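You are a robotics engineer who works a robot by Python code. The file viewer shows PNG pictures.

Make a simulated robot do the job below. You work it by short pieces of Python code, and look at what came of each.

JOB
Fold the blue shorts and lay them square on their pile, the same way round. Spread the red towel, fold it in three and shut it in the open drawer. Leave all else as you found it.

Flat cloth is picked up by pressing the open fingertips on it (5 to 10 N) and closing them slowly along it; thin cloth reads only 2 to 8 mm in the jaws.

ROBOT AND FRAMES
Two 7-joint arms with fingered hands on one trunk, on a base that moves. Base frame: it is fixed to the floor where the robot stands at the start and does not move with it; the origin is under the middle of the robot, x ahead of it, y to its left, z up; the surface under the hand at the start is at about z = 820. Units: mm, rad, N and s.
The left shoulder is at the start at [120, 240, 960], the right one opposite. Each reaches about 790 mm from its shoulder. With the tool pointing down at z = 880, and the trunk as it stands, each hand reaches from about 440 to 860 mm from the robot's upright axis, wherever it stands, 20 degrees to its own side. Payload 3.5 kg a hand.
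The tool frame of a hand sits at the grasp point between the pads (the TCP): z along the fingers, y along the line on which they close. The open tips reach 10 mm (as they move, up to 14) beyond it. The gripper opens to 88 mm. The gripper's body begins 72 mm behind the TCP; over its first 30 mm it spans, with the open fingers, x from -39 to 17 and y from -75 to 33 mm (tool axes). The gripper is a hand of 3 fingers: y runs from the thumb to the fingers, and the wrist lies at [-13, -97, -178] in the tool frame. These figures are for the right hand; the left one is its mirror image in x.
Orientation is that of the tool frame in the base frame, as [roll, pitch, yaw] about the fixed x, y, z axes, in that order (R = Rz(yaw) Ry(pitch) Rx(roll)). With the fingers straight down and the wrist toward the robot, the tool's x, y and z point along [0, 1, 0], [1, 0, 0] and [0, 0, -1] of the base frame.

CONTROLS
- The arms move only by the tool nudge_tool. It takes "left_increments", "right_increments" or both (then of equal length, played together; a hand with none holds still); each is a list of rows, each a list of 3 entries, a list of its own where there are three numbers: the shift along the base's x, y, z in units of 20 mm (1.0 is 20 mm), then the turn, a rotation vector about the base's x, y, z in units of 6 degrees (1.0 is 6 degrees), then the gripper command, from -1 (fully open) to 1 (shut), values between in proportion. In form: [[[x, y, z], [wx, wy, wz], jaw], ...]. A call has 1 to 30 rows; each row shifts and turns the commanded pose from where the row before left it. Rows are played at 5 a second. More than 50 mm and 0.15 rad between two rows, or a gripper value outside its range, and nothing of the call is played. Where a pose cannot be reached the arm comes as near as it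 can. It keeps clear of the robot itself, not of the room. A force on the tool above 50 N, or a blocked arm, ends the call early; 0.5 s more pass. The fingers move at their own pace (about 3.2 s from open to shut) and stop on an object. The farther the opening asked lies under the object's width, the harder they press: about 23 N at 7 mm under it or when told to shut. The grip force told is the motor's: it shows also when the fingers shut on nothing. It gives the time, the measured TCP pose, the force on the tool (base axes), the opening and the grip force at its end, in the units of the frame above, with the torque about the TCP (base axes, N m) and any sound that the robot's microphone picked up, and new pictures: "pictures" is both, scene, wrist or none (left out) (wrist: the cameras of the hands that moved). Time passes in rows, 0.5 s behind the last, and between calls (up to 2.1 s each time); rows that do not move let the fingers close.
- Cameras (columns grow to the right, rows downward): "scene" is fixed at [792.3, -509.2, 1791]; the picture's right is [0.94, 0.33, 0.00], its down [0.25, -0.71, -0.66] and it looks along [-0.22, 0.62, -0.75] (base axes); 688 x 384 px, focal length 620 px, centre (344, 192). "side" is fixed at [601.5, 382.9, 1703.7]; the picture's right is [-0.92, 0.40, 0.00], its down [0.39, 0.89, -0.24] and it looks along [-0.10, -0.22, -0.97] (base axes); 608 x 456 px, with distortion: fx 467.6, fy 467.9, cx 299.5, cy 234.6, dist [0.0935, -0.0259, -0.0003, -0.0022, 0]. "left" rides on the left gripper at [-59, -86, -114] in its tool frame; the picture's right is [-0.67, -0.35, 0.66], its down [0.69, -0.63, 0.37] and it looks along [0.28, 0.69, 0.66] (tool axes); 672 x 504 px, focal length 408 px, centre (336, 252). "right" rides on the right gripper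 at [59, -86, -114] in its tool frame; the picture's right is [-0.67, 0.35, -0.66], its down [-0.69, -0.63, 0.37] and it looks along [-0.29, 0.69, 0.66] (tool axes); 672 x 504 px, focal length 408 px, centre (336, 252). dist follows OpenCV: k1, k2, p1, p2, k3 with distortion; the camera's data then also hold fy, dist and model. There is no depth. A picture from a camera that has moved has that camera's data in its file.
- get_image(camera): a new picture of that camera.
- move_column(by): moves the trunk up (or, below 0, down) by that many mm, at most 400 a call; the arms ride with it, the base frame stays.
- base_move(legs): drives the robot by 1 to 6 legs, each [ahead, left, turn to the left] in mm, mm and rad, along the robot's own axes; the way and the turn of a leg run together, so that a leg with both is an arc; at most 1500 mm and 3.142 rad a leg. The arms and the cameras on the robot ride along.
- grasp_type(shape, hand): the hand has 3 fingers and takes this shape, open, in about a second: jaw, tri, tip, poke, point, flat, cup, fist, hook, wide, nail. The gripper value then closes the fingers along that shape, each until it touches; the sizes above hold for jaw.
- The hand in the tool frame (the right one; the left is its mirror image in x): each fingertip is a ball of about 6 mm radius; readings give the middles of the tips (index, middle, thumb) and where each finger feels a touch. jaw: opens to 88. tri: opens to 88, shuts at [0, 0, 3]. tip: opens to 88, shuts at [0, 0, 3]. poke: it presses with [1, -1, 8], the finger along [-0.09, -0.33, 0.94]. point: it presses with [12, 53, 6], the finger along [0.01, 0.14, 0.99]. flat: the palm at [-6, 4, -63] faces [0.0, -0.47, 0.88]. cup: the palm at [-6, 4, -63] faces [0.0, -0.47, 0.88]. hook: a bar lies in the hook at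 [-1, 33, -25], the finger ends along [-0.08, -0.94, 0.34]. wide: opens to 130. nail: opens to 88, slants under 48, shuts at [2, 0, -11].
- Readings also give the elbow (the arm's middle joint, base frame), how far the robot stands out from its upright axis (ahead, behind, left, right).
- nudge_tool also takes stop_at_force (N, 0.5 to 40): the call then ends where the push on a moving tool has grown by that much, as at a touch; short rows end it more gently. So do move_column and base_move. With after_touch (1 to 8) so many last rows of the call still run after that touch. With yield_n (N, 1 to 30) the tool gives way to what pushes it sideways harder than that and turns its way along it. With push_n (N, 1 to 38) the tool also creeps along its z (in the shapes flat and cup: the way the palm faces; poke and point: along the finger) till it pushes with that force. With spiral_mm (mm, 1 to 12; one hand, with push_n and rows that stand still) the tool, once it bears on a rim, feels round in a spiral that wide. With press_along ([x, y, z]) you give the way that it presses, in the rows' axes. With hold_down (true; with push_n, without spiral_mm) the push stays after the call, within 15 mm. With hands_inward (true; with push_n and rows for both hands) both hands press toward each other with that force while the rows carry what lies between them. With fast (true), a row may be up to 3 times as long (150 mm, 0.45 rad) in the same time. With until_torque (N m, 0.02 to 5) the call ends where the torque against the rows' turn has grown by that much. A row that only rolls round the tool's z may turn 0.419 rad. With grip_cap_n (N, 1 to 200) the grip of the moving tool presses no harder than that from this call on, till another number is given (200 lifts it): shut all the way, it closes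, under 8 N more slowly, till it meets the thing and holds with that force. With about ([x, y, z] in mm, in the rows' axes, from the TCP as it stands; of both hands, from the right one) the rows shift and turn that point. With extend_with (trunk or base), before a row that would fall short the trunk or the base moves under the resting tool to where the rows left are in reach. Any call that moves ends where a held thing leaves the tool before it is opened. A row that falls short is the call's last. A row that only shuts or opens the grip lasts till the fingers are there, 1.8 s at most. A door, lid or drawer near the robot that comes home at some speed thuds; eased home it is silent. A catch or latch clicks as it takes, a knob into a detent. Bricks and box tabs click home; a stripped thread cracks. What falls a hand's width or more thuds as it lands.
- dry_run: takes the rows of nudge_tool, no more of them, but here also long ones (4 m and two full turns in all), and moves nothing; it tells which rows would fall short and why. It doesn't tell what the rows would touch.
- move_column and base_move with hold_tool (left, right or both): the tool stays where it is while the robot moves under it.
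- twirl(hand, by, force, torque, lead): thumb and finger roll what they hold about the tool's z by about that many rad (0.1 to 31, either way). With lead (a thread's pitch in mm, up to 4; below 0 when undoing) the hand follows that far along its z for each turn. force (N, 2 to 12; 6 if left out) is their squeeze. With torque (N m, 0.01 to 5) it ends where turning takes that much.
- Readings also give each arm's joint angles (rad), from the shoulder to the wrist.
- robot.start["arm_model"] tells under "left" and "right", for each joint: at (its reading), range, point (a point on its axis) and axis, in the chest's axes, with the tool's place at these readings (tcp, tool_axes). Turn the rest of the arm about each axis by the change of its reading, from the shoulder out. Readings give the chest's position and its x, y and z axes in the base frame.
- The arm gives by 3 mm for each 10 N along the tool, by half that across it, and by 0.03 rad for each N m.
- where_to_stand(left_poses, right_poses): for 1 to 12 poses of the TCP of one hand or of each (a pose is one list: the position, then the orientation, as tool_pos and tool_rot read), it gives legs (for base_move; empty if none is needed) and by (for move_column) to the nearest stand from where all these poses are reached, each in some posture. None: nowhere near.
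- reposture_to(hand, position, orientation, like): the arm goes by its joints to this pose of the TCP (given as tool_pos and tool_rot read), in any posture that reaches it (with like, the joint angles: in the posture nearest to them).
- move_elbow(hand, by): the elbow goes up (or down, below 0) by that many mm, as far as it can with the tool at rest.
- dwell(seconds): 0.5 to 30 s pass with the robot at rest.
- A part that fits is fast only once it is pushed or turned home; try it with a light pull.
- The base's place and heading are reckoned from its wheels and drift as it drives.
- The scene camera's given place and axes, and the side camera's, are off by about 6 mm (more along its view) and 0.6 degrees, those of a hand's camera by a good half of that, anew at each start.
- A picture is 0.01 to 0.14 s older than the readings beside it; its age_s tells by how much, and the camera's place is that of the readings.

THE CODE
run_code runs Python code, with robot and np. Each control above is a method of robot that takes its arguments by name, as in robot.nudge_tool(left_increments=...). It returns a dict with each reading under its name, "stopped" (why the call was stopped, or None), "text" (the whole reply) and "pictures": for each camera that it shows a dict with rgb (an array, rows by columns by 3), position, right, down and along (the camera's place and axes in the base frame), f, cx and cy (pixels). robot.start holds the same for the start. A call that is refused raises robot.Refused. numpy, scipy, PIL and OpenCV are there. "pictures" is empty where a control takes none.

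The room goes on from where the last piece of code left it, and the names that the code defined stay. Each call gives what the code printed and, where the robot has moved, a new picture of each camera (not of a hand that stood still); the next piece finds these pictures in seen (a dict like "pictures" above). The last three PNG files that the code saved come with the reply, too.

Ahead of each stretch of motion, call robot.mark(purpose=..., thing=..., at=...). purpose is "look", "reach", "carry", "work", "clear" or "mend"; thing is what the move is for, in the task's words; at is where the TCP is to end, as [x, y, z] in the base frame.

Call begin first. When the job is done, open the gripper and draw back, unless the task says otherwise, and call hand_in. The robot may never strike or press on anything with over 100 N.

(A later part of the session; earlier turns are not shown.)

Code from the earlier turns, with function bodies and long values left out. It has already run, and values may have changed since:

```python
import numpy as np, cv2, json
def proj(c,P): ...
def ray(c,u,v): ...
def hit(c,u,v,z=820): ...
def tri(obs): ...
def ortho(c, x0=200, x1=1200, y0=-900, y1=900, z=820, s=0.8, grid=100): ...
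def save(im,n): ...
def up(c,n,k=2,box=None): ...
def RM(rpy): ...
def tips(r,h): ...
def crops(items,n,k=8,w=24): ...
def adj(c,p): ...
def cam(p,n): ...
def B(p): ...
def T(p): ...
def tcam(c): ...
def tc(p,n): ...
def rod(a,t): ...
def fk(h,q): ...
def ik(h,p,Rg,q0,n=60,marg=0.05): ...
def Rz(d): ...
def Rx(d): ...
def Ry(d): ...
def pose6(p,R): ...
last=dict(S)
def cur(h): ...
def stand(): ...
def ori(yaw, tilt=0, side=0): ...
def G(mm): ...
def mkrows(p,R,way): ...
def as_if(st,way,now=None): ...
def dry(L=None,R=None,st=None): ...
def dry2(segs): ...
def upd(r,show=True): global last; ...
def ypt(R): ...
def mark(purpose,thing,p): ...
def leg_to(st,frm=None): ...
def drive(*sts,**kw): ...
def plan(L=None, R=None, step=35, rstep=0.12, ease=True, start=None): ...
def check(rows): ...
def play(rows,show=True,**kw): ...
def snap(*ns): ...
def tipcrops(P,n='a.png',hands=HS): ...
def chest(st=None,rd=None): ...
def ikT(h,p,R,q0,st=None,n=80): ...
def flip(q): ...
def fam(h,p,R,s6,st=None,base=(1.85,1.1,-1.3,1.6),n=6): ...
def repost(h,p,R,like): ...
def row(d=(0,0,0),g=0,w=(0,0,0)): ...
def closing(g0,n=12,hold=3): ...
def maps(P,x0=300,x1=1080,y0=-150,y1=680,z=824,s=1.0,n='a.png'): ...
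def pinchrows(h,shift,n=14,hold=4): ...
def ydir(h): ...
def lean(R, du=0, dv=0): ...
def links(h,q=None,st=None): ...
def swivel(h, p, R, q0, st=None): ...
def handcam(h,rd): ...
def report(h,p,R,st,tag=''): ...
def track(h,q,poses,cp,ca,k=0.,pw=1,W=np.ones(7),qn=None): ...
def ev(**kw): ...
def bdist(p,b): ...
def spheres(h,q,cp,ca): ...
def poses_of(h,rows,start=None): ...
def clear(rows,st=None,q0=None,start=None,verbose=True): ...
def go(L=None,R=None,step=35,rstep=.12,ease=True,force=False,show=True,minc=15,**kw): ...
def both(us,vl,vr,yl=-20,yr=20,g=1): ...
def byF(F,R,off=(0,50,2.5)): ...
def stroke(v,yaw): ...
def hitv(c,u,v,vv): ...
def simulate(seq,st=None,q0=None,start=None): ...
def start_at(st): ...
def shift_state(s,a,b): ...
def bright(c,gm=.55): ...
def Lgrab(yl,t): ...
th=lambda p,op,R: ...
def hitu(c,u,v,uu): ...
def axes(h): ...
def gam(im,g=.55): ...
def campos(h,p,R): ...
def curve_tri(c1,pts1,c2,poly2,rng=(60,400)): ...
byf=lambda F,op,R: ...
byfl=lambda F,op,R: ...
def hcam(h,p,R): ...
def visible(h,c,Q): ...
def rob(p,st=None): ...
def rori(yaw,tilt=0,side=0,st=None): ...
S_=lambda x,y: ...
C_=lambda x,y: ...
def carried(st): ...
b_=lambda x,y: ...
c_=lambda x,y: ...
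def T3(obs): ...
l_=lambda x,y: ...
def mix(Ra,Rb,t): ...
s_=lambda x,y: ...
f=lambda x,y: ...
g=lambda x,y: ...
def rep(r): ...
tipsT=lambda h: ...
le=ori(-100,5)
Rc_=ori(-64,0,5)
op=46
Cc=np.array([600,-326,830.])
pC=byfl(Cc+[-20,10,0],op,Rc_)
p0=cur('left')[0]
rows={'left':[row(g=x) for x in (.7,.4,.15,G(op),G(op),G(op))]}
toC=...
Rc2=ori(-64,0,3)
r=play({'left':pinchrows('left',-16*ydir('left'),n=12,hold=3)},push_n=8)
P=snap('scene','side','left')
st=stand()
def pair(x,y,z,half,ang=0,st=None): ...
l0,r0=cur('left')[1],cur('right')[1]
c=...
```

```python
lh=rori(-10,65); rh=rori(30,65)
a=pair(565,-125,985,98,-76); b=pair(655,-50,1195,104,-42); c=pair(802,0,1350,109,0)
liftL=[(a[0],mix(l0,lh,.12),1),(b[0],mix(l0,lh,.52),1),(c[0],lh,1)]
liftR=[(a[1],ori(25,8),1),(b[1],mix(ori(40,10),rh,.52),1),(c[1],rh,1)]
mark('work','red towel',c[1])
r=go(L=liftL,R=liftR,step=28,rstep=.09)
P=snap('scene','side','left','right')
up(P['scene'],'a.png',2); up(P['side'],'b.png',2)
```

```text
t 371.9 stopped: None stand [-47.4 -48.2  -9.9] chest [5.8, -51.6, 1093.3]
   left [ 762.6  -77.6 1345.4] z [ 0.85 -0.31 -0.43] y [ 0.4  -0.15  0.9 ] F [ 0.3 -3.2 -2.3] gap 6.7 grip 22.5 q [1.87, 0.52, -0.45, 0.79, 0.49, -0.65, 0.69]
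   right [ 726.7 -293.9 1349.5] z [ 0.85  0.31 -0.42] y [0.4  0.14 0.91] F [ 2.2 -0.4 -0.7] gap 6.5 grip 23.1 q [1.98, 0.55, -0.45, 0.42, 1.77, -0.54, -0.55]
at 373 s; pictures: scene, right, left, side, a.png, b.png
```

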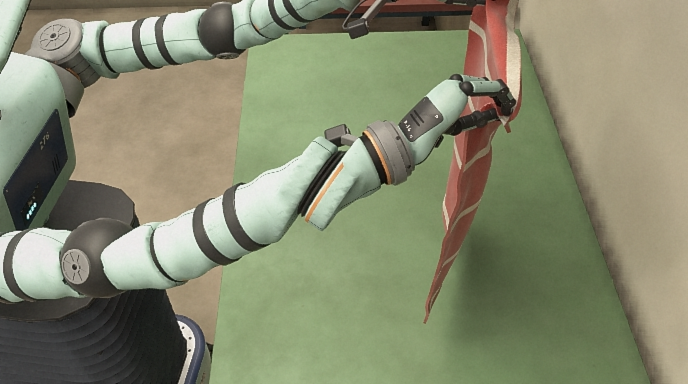

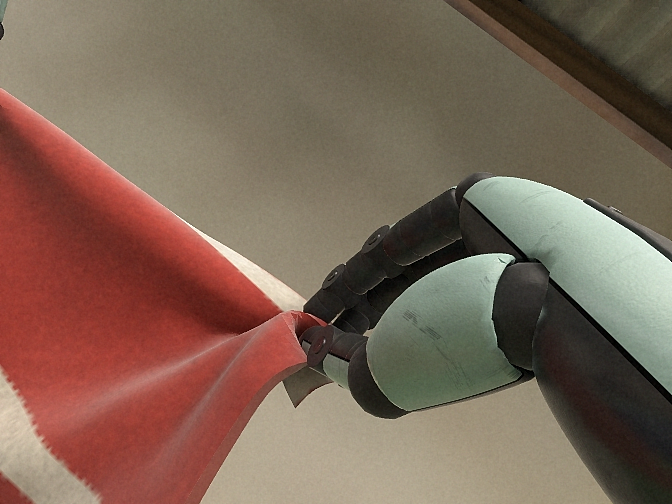

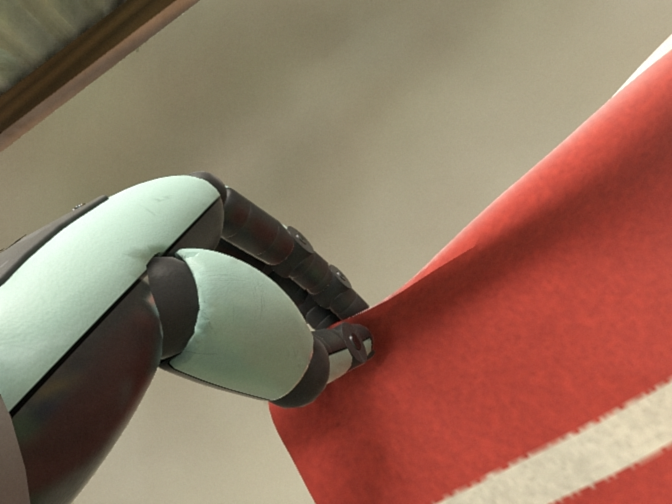

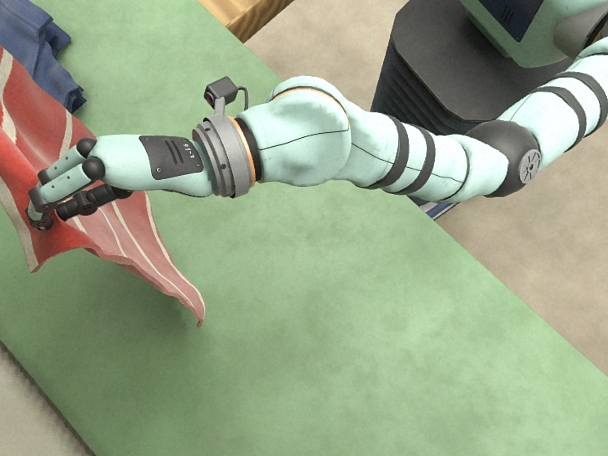

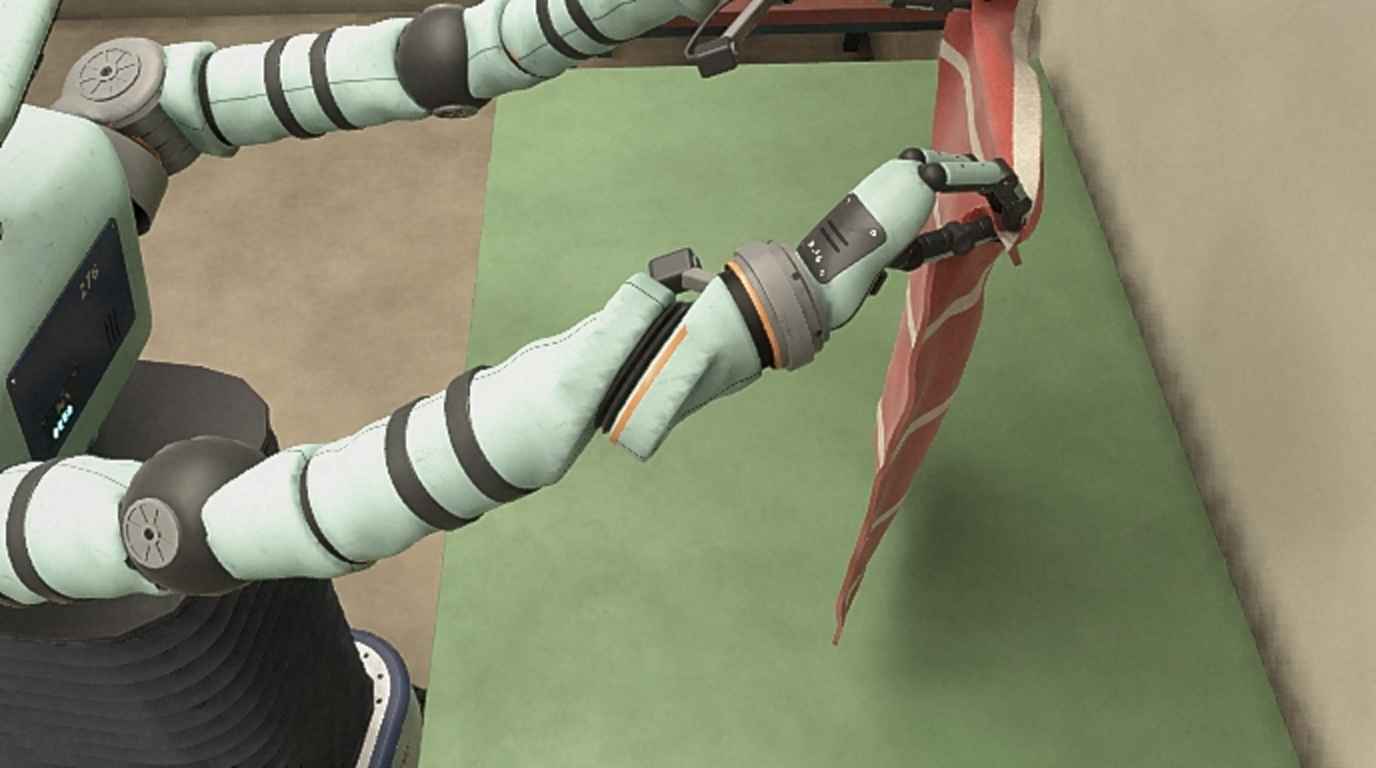

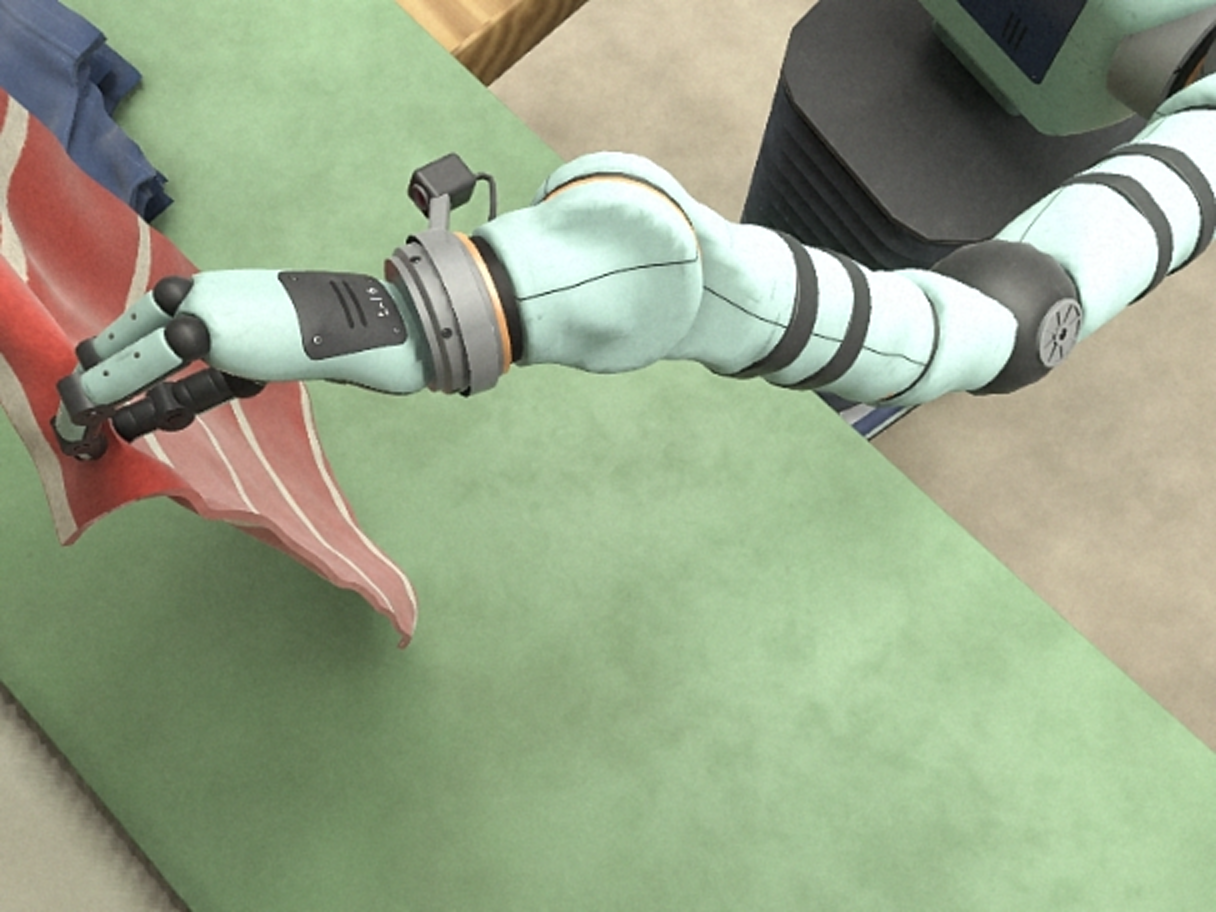

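```python
ST=(76,-70,0)
mark('work','red towel',carried(ST)['right'][0])
r=drive(ST)
P=snap('scene','side','left','right')
up(P['scene'],'a.png',2); up(P['side'],'b.png',2)
```

```text
t 375.1 stopped: None stand [ 75.9 -64.6   0.5] chest [123.7, -21.4, 1093.4]
   left [ 875.3   42.8 1346.4] z [ 0.89 -0.16 -0.43] y [ 0.42 -0.08  0.9 ] F [ 2.2 -3.7 -2.8] gap 6.7 grip 23.0 q [1.87, 0.52, -0.45, 0.79, 0.49, -0.66, 0.69]
   right [ 878.4 -176.3 1350.3] z [ 0.78  0.46 -0.42] y [0.36 0.21 0.91] F [ 1.3 -0.4 -0.7] gap 6.0 grip 22.7 q [1.98, 0.55, -0.45, 0.42, 1.77, -0.54, -0.54]
at 376 s; pictures: scene, right, left, side, a.png, b.png
```

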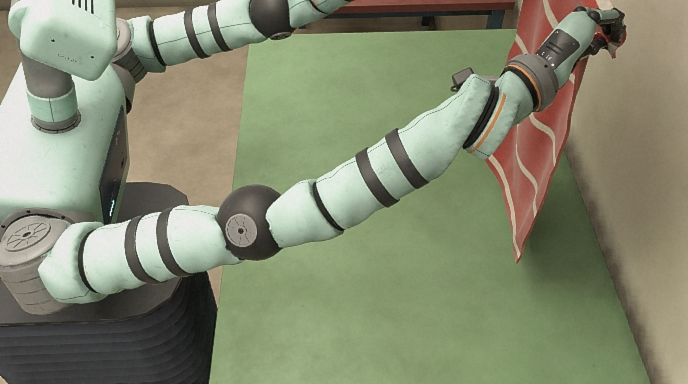

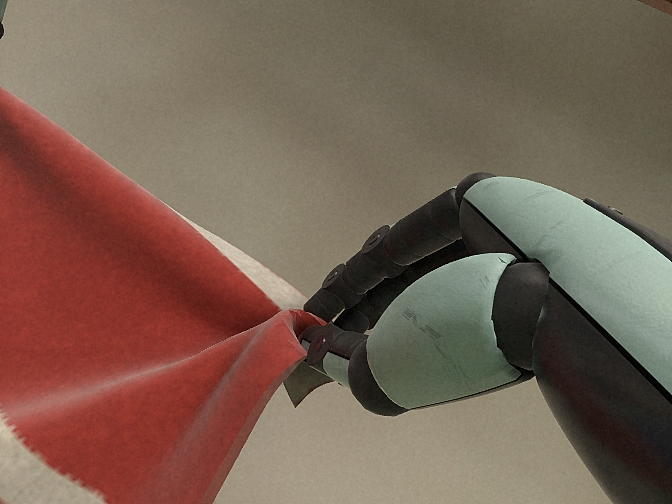

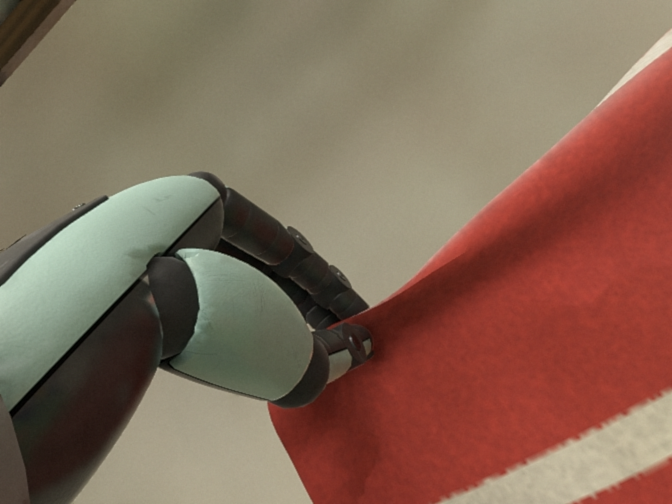

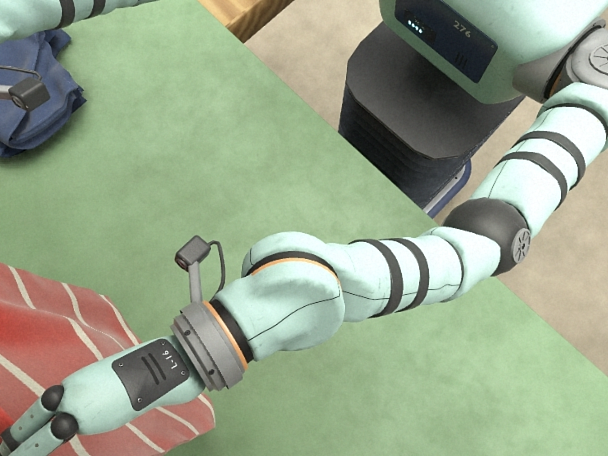

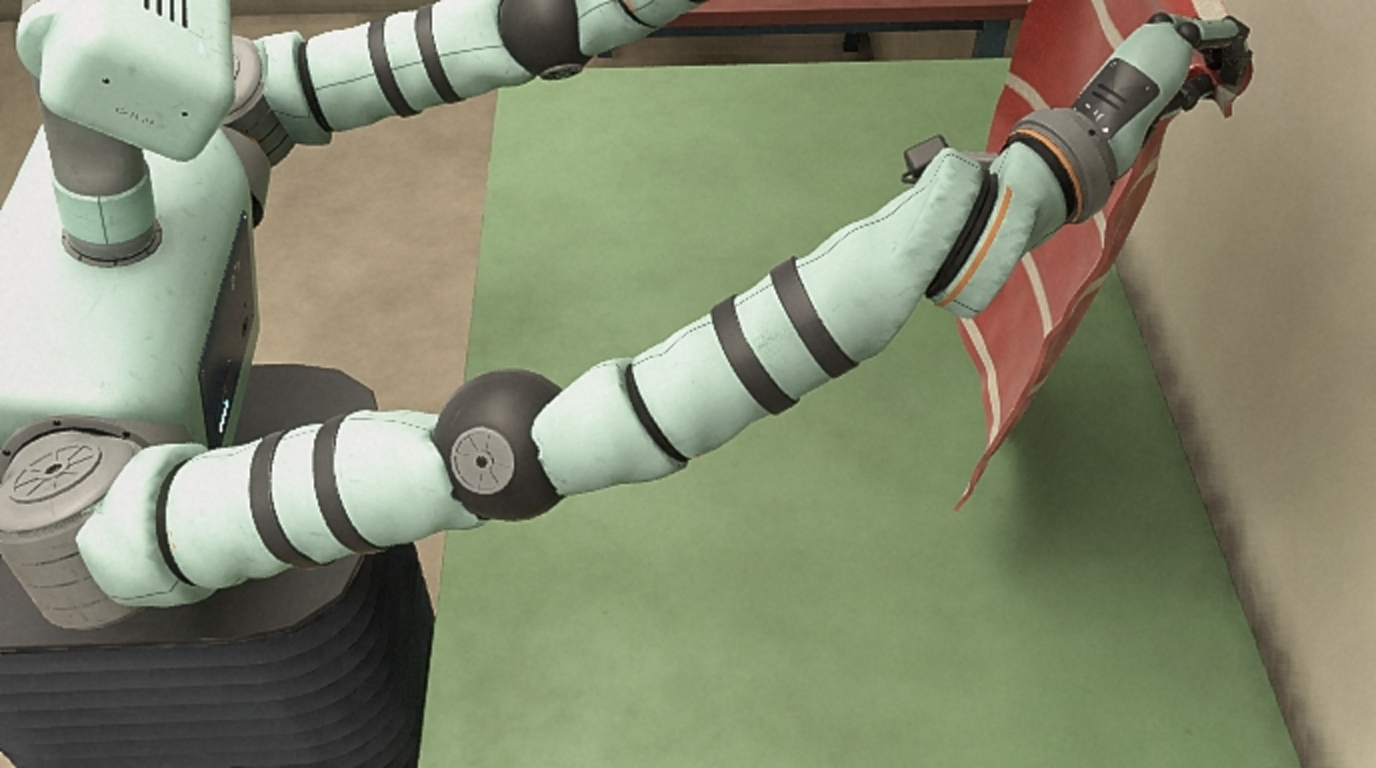

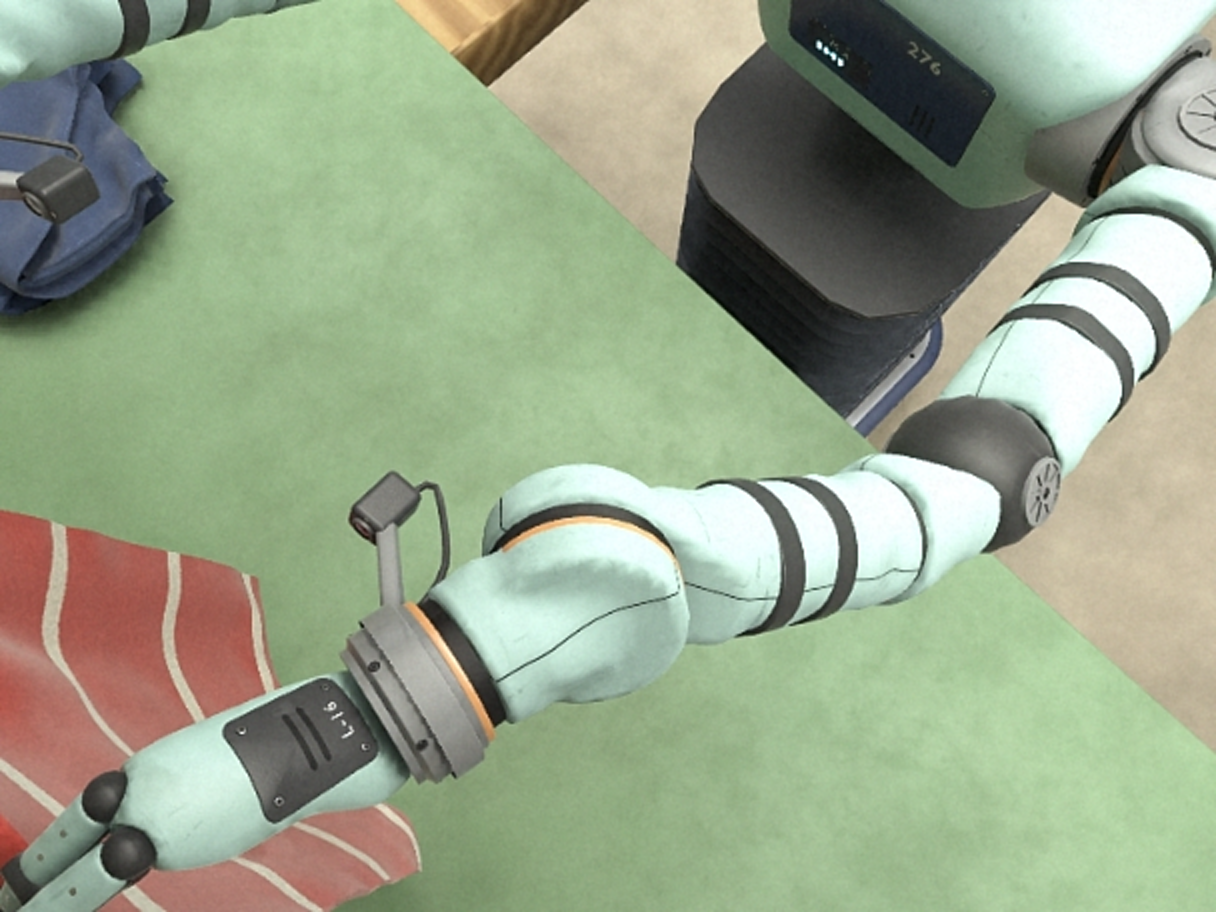

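```python
def redmask(im):
    a=im.astype(int); return (a[...,0]-a[...,1]>35)&(a[...,0]-a[...,2]>35)
S=tc(P,'scene'); D_=tc(P,'side')
print('A',T3([(S,478.5,255),(D_,129,289)]))
P=snap('scene','side')
up(P['scene'],'a.png',4,(420,80,620,290)); up(P['side'],'b.png',3,(0,240,260,456))
```

```text
A (array([ 823., -139.,  885.]), array([14.1, 14.1]))
at 379 s; pictures: a.png, b.png
```

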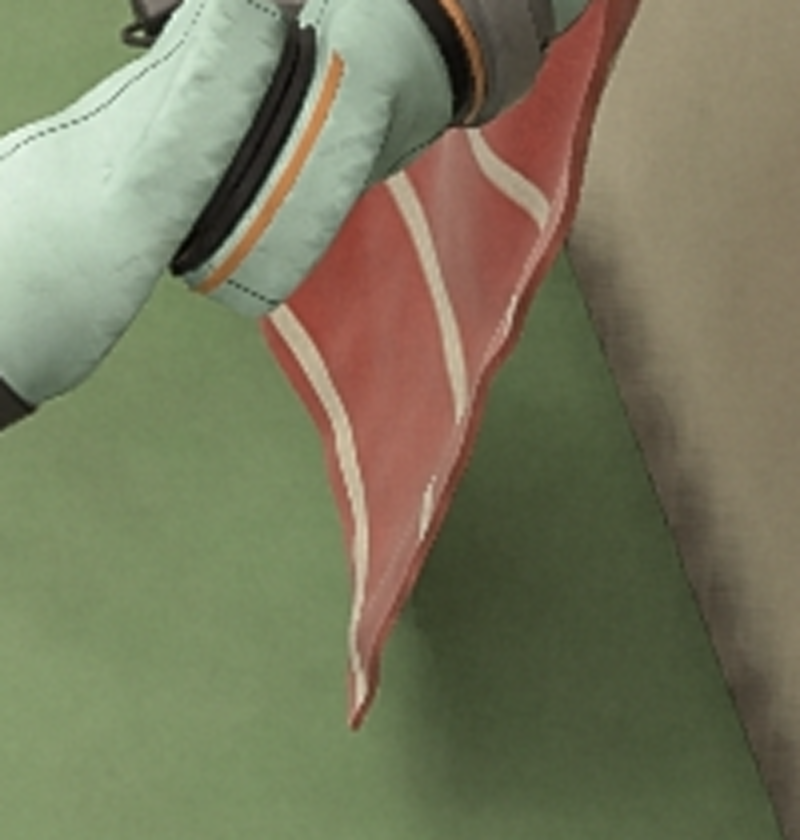

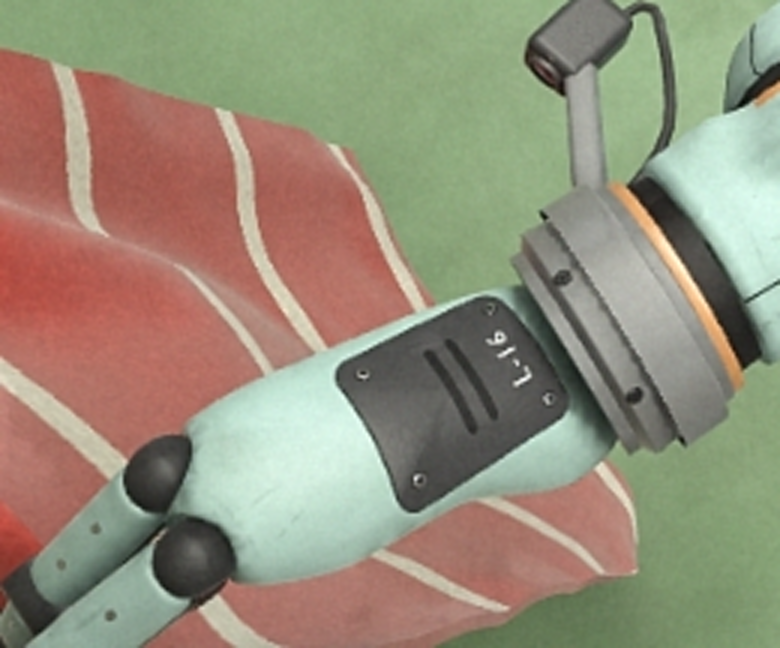

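```python
vc=-66
def both(u,z,tl,yl=-10,yr=35,half=110): return ((u,vc+half,z),ori(yl,tl),1),((u,vc-half,z),ori(yr,tl),1)
W=[both(872,1305,65,-10,31),both(825,1250,62),both(785,1170,56,-10,40)]
mark('work','red towel',W[-1][1][0])
r=go(L=[w[0] for w in W],R=[w[1] for w in W],step=24)
P=snap('scene','side')
up(P['scene'],'a.png',2); up(P['side'],'b.png',2)
```

```text
t 382.3 stopped: None stand [ 75.8 -64.7   0.5] chest [123.8, -21.4, 1093.8]
   left [ 786.6   43.4 1169.2] z [ 0.82 -0.14 -0.56] y [ 0.55 -0.09  0.83] F [ 0.  -2.9 -0.9] gap 6.6 grip 22.8 q [1.3, 0.56, -0.35, 1.65, 0.43, -1.16, 0.99]
   right [ 784.  -175.4 1169.1] z [ 0.64  0.53 -0.56] y [0.43 0.36 0.83] F [ 0.8 -0.6 -0.1] gap 6.0 grip 22.9 q [1.4, 0.95, -0.64, 1.46, 1.43, -0.44, 0.17]
at 383 s; pictures: scene, right, left, side, a.png, b.png
```

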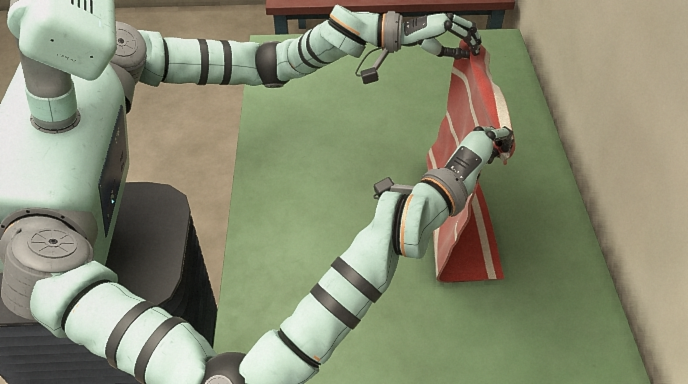

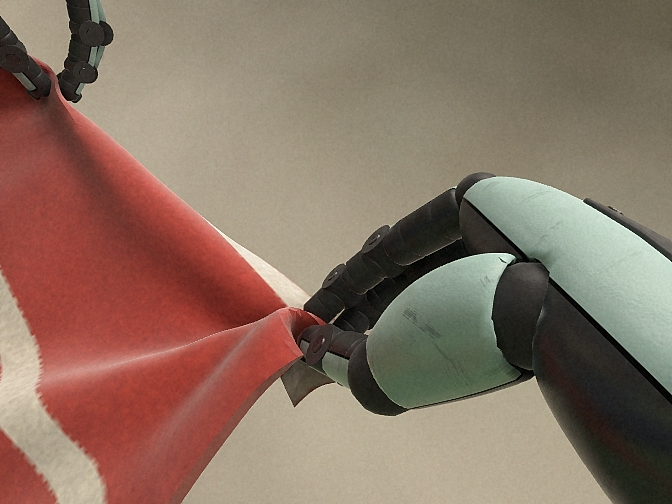

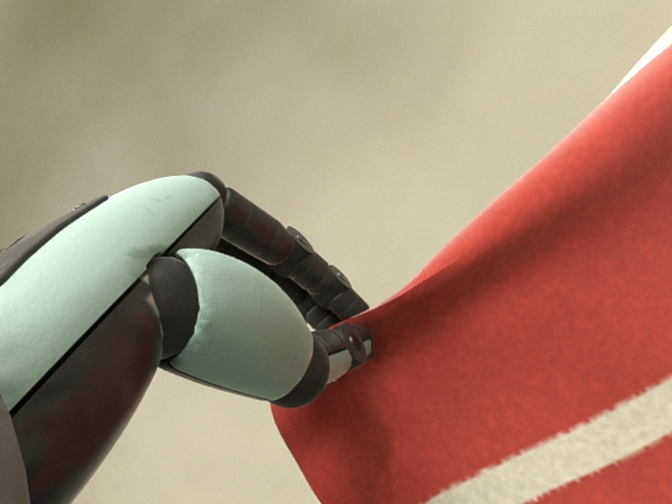

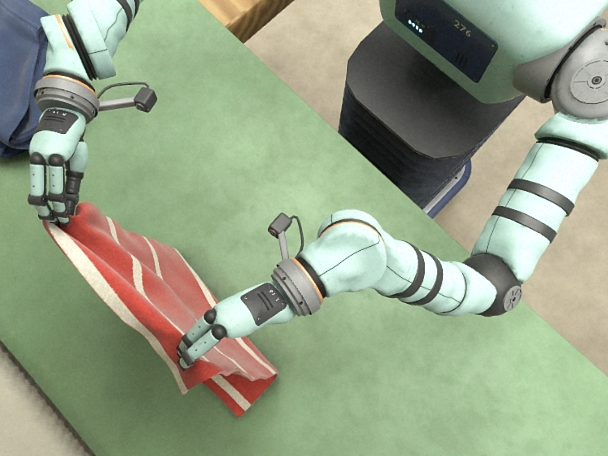

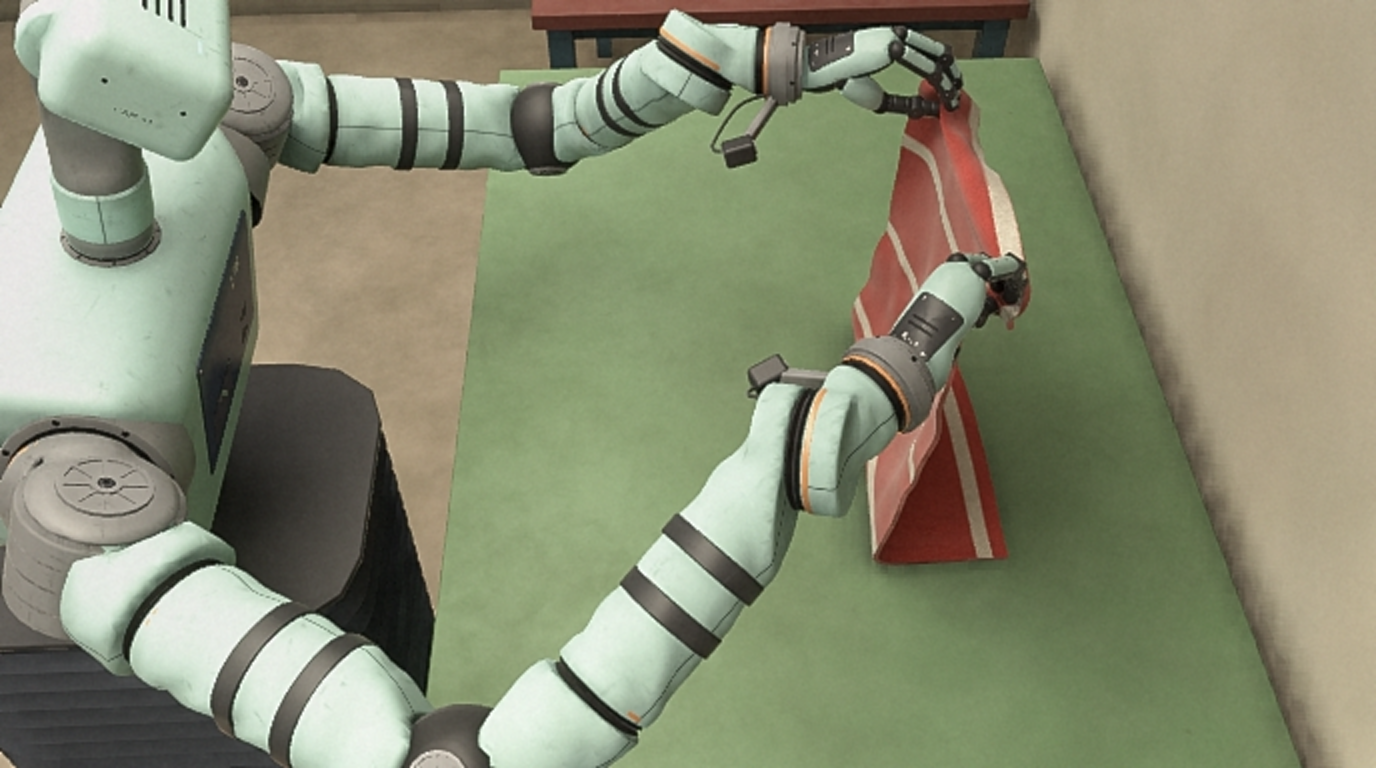

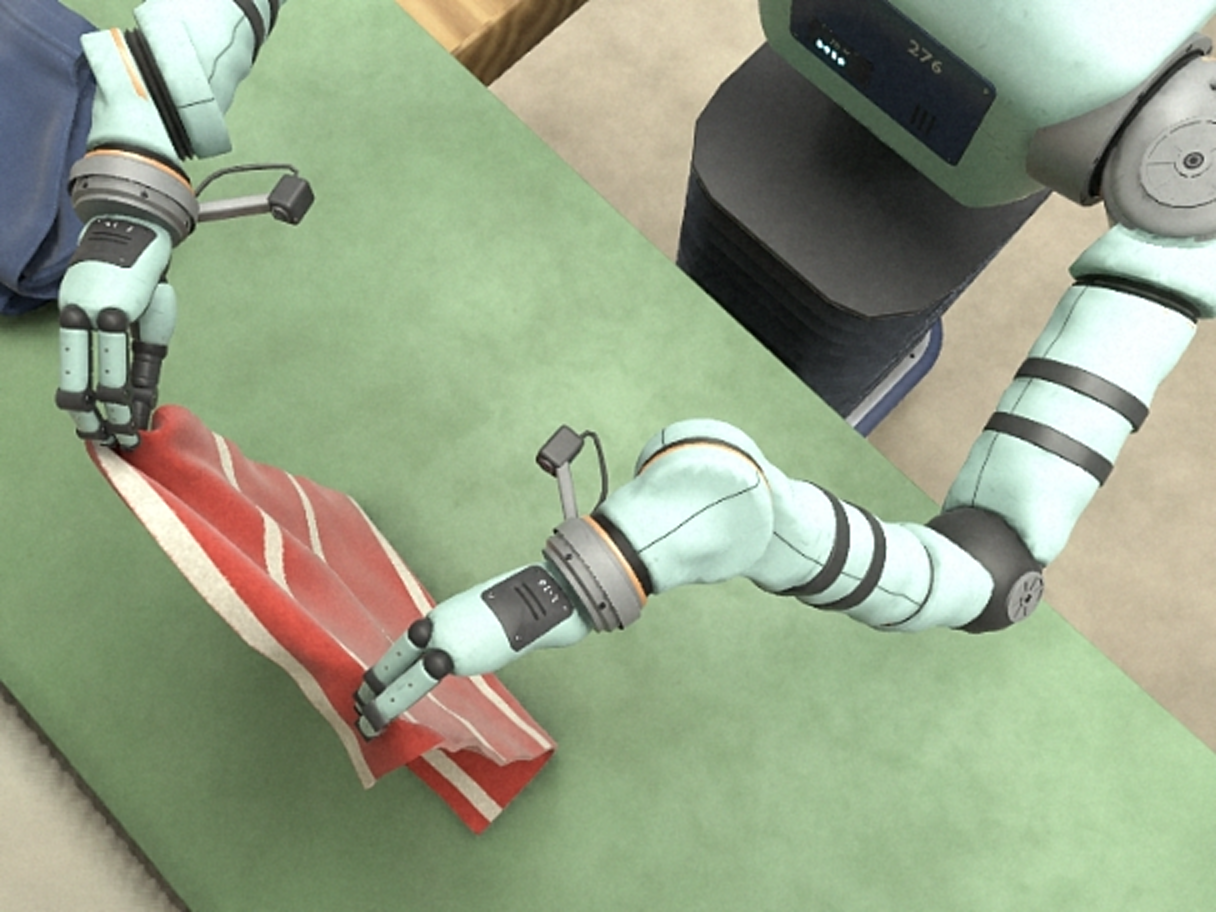

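```python
S=tc(P,'scene'); D_=tc(P,'side')
print(hit(S,503,278,824),hit(D_,240,416,824))
mark('work','red towel',(668,-175,1070))
r=drive((-40,-65,0))
r=upd(robot.move_column(by=-100))
P=snap('scene','side')
up(P['scene'],'a.png',2); up(P['side'],'b.png',2)
```

```text
[ 861.24679431 -149.39273604  824.        ] [850.34398082 145.14566285 824.        ]
t 384.7 stopped: None stand [-42.4 -66.6  -0.2] chest [15.8, -63.9, 1093.9]
   left [ 670.7   37.7 1170.9] z [ 0.82 -0.15 -0.56] y [ 0.55 -0.1   0.83] F [ 1.2 -2.7 -1.8] gap 6.6 grip 22.8 q [1.29, 0.56, -0.35, 1.66, 0.43, -1.16, 0.99]
   right [ 666.8 -181.3 1170.6] z [ 0.64  0.53 -0.56] y [0.43 0.36 0.83] F [ 1.7 -0.4 -1.1] gap 6.0 grip 22.9 q [1.4, 0.95, -0.64, 1.46, 1.43, -0.44, 0.17]
t 387.3 stopped: the arm was blocked (left forearm on something outside, ahead, 0.82 m up); the commanded pose is now the measured one stand [-42.3 -66.7  -0.2] chest [47.1, -52.1, 1017.3]
   left [ 677.6   38.3 1088.1] z [ 0.81 -0.15 -0.57] y [ 0.56 -0.1   0.82] F [ 0.5 -3.4 -1.8] gap 6.6 grip 22.6 q [1.32, 0.47, -0.19, 1.78, 0.45, -1.3, 0.87]
   right [ 673.  -181.2 1084.3] z [ 0.63  0.53 -0.57] y [0.44 0.35 0.82] F [ 2.2 -0.3  0.3] gap 6.0 grip 23.0 q [1.4, 0.99, -0.53, 1.6, 1.29, -0.54, 0.35]
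at 388 s; hardest press of base, trunk or arm so far: 39 N; pictures: scene, right, left, side, a.png, b.png
```

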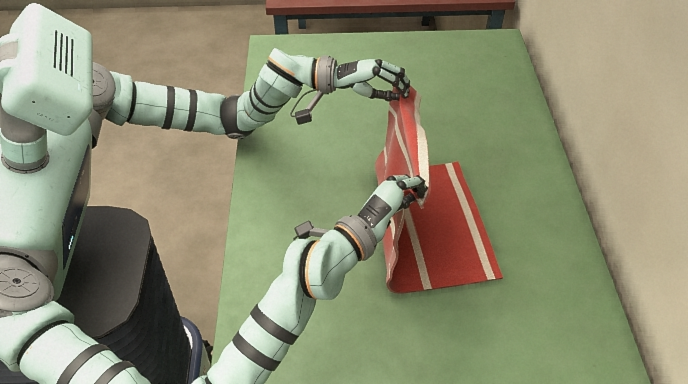

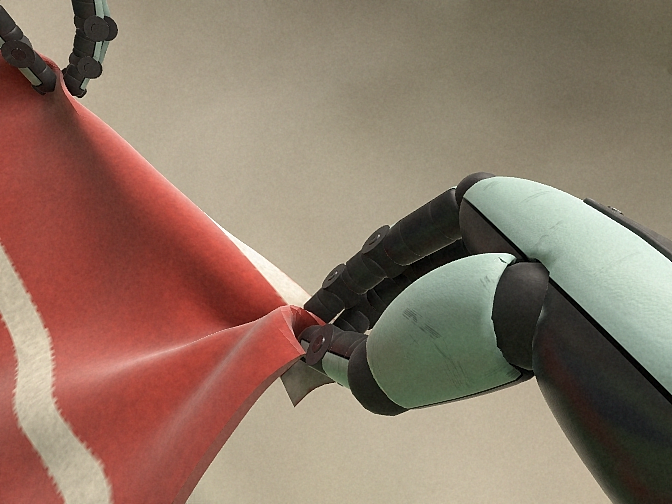

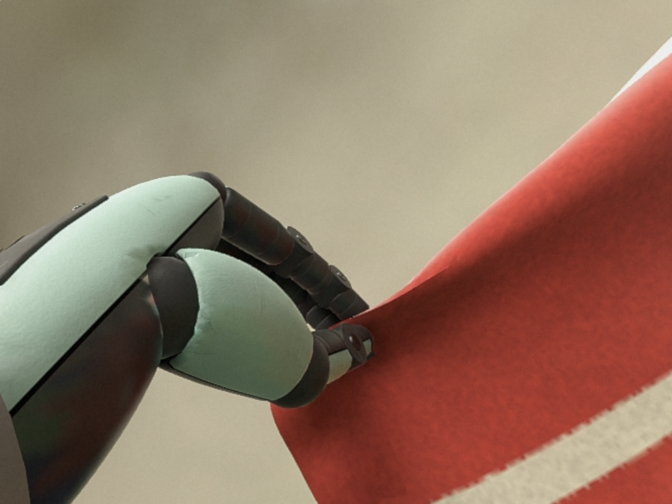

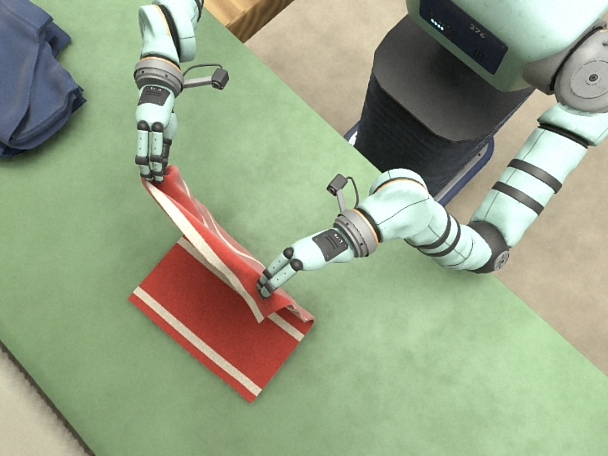

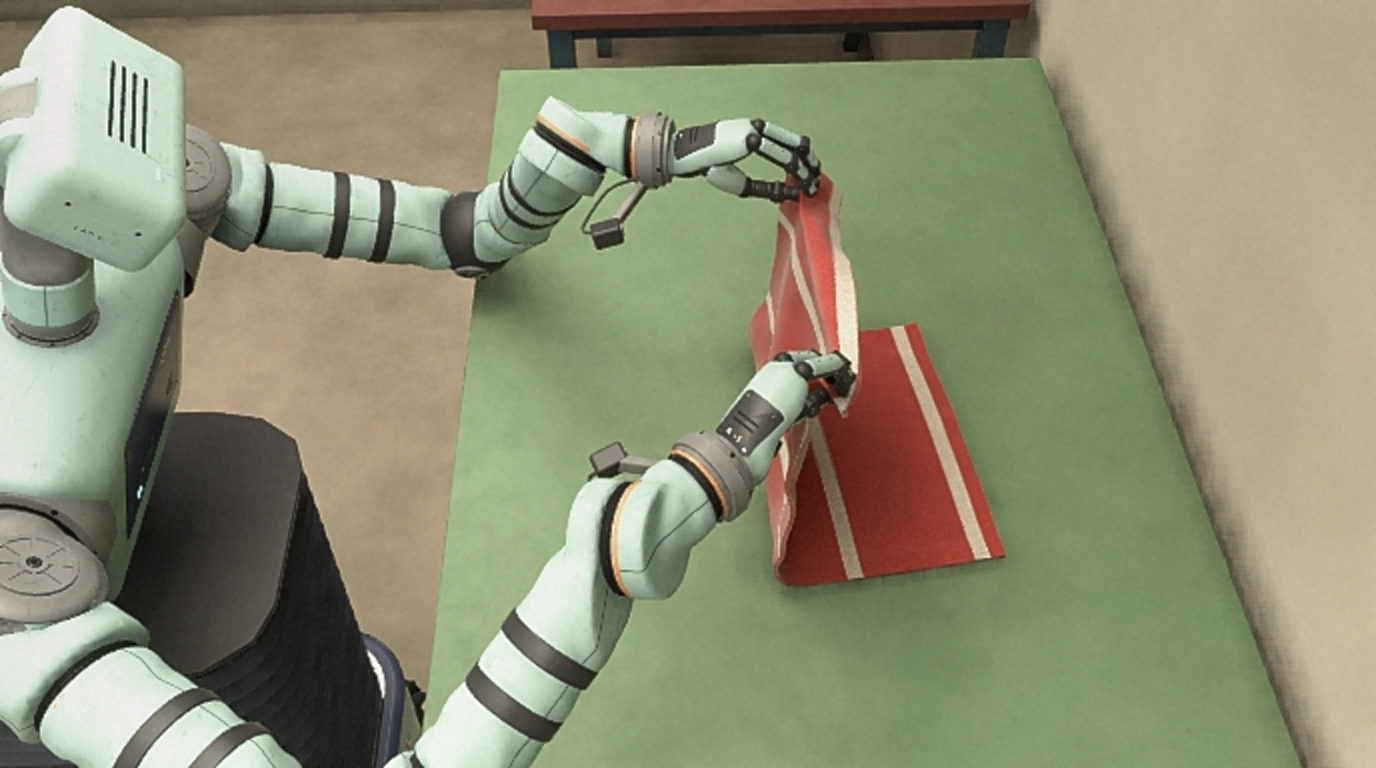

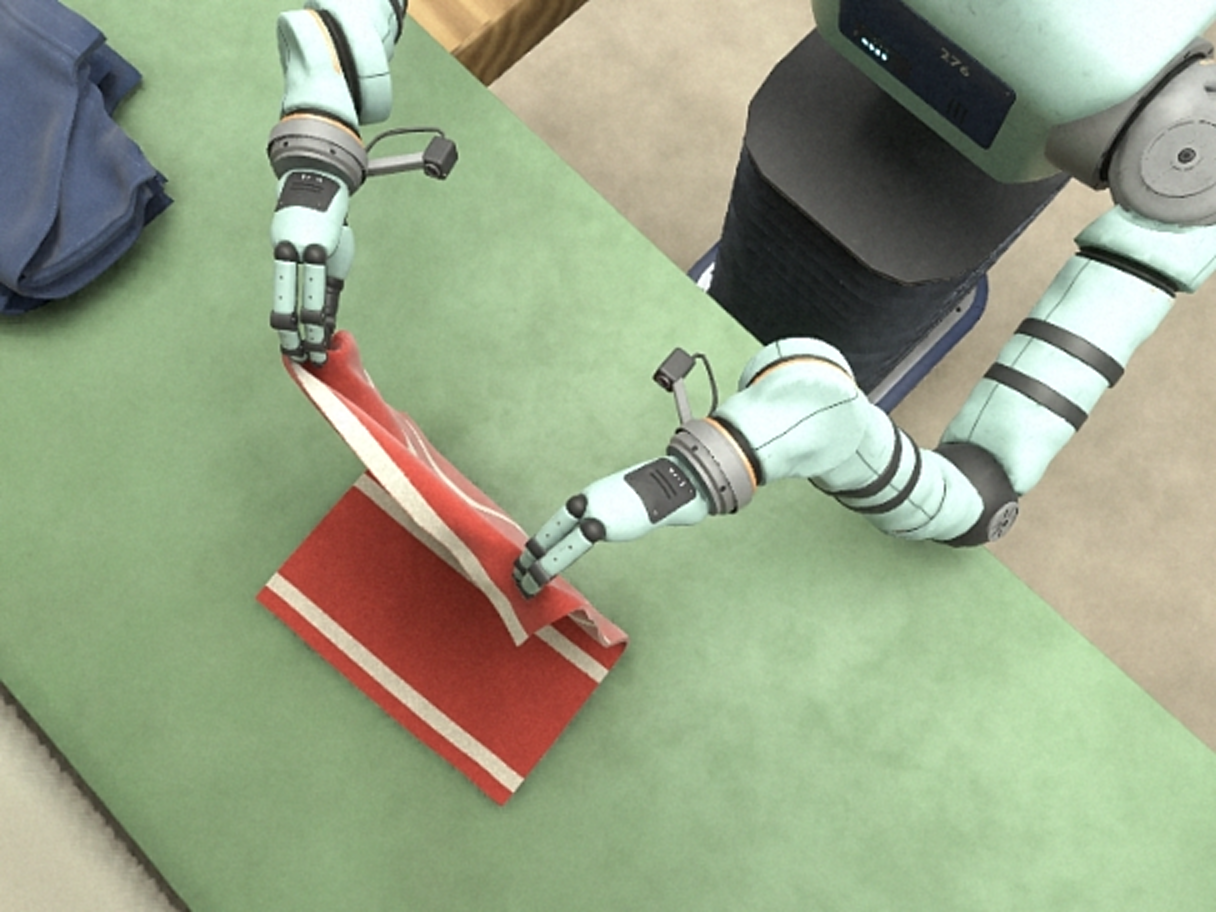

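```python
print(T(last['left_elbow']).round(),T(last['right_elbow']).round())
mark('mend','left arm off the table',cur('left')[0])
r=upd(robot.move_elbow(hand='left',by=130))
print(T(last['left_elbow']).round(),T(last['right_elbow']).round()); print(r['text'][:600])
clear({'left':[row(g=1)],'right':[row(g=1)]})
```

```text
[356. 225. 890.] [ 324. -479.  974.]
t 389.5 stopped: None stand [-42.2 -66.6  -0.2] chest [47.1, -51.7, 1017.6]
   left [ 678.    38.5 1087.2] z [ 0.81 -0.15 -0.57] y [ 0.56 -0.1   0.82] F [-0.8  1.2  0.6] gap 6.6 grip 23.1 q [1.63, 0.99, -0.87, 1.8, 0.52, -1.18, 1.56]
   right [ 673.5 -180.8 1083.4] z [ 0.63  0.53 -0.57] y [0.44 0.35 0.82] F [ 0.1  0.4 -0.7] gap 6.0 grip 22.5 q [1.4, 0.99, -0.53, 1.6, 1.29, -0.54, 0.35]
[ 345.  325. 1021.] [ 324. -479.  974.]
t: 389.5
left_tool_pos: [617.9, 281.6, 1087.2]
left_tool_rot: [2.173, 0.005, 1.764]
left_ft_force: [-1.2, 0.8, 0.6]
left_moment: [-0.26, -0.01, -0.02]
left_finger_gap: 6.6
left_grasp_force: 23.1
left_shape: jaw
left_fingertips: [[-2.8, 10.6, 3.4], [9.3, 11.4, 3.1], [2.1, -3.1, -0.4]]
left_joint angles: [1.63, 0.993, -0.866, 1.796, 0.522, -1.18, 1.56]
left_elbow: [204.0, 428.0, 1021.0]
right_tool_pos: [693.2, 75.6, 1083.4]
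right_tool_rot: [2.175, -0.009, 2.629]
right_ft_force: [0.0, 0.4, -0.7]
right_moment: [-0.21, -0.41, 0.12]
right_finger_gap: 6.0
right_grasp_force: 22.5
right_shape: jaw
righ
  clr left (140, 'elbow', 'table', 0) elbow end [ 347.  324. 1020.] q [1.63, 0.99, -0.87, 1.79, 0.52, -1.17, 1.56] margin 0.73 err 0
  clr right (94, 'elbow', 'table', 0) elbow end [ 326. -478.  974.] q [1.41, 0.98, -0.53, 1.59, 1.3, -0.54, 0.34] margin 0.92 err 0
at 390 s; hardest press of base, trunk or arm so far: 39 N; pictures: scene, side
```

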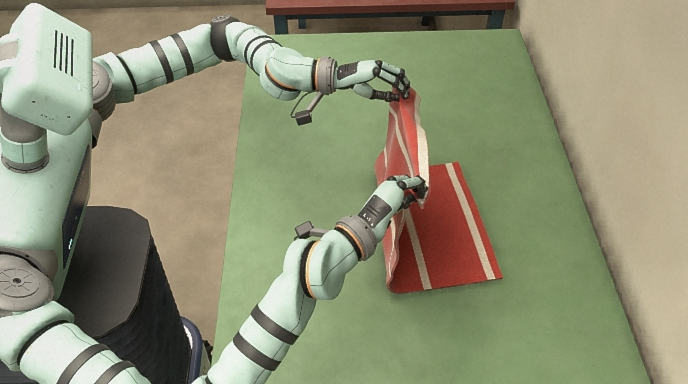

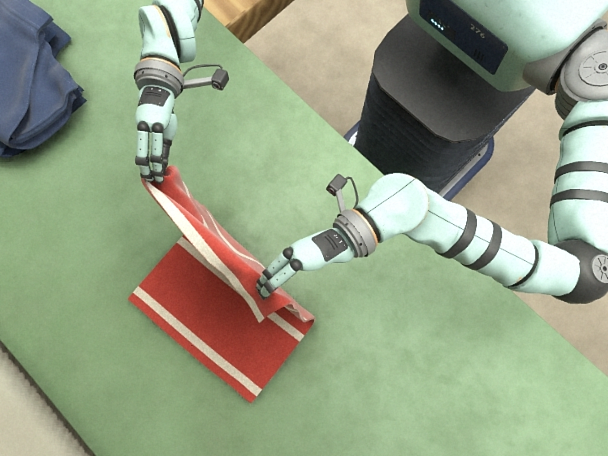

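```python
P=snap('scene','side'); S=tc(P,'scene'); D_=tc(P,'side')
A_=T3([(S,502,278),(D_,129,299)]); B_=T3([(S,458,162),(D_,253,402)]); print(A_,B_)
print(hit(S,427,289,824),hit(D_,302,338,824))
maps(P,560,900,-220,200,824,1.8)
an=7.0
def bothA(x,z,tl,yl,yr,half=110,g=1,c0=np.array([845.,-14,0]),dl=0):
    e=Rz(an)@np.array([1.,0,0]); n=Rz(an)@np.array([0,1.,0]); c=c0-x*e+[0,0,z]
    return (c+half*n-dl*e,ori(yl,tl),g),(c-half*n,ori(yr,tl),g)
W=[bothA(290,1010,50,-10,48),bothA(390,915,44,-12,55),bothA(452,858,38,-15,60,112)]
q,s=simulate([('lay',[w[0] for w in W],[w[1] for w in W])]); print([w[0].round() for w in W[-1]]); print(check(plan([w[0] for w in W],[w[1] for w in W])))
W2=[bothA(490,885,25,-20,55,130,G(36)),bothA(495,930,10,-25,45,135,G(40))]
simulate([('rel',[w[0] for w in W2],[w[1] for w in W2])],q0=q,start=s); print(check(plan([w[0] for w in W+W2],[w[1] for w in W+W2])))
```

```text
(array([ 860., -148.,  822.]), array([0.2, 0.2])) (array([821., 144., 826.]), array([2.2, 2.2]))
[ 719.20181812 -167.77519605  824.        ] [681.44843153 127.15982832 824.        ]
lay
  clr left (-12, 'cam', 'table', 12) elbow end [235. 400. 884.] q [0.88, 1.1, -0.98, 2.49, 0.42, -1.98, 1.96] margin 0.02 err 153
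  clr right (54, 'cuff', 'table', 12) elbow end [ 170. -587.  952.] q [0.66, 1.41, -0.52, 2.4, 1.24, -0.28, 0.22] margin 0.11 err 0
[array([383.,  42., 858.]), array([ 410., -180.,  858.])]
(False, 'left hand would fall short: row 8, 9, 10, 11, 12, 13 (row 8: joint 4 at its end (1 is at the shoulder); short by 21.0 mm and 0.017 rad; the last pose is in reach with the trunk moved by 100.0 mm; with extend_with the robot looks for a place from which the rows are in reach)')
rel
  clr left (-10, 'cam', 'table', 0) elbow end [276. 404. 995.] q [1.28, 1.24, -0.39, 2.49, 1.88, -2.01, 1.93] margin 0.02 err 239
  clr right (63, 'cuff', 'table', 0) elbow end [ 203. -578. 1041.] q [1.18, 1.56, -0.45, 2.49, 1.76, -1.2, 1.01] margin 0.02 err 45
(False, 'left hand would fall short: row 8, 9, 10, 11, 12, 13, 14 (row 8: joint 4 at its end (1 is at the shoulder); short by 19.0 mm and 0.017 rad; the last pose is in reach with the trunk moved by -100.0 mm; with extend_with the robot looks for a place from which the rows are in reach) | right hand would fall short: row 14, 15, 16, 17, 18 (row 14: joint 4 at its end (1 is at the shoulder); short by 13.0 mm and 0.052 rad; another posture of the arm reaches the last pose; with extend_with the robot looks for a place from which the rows are in reach)')
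at 390 s; hardest press of base, trunk or arm so far: 39 N; pictures: scene, side, a.png
```

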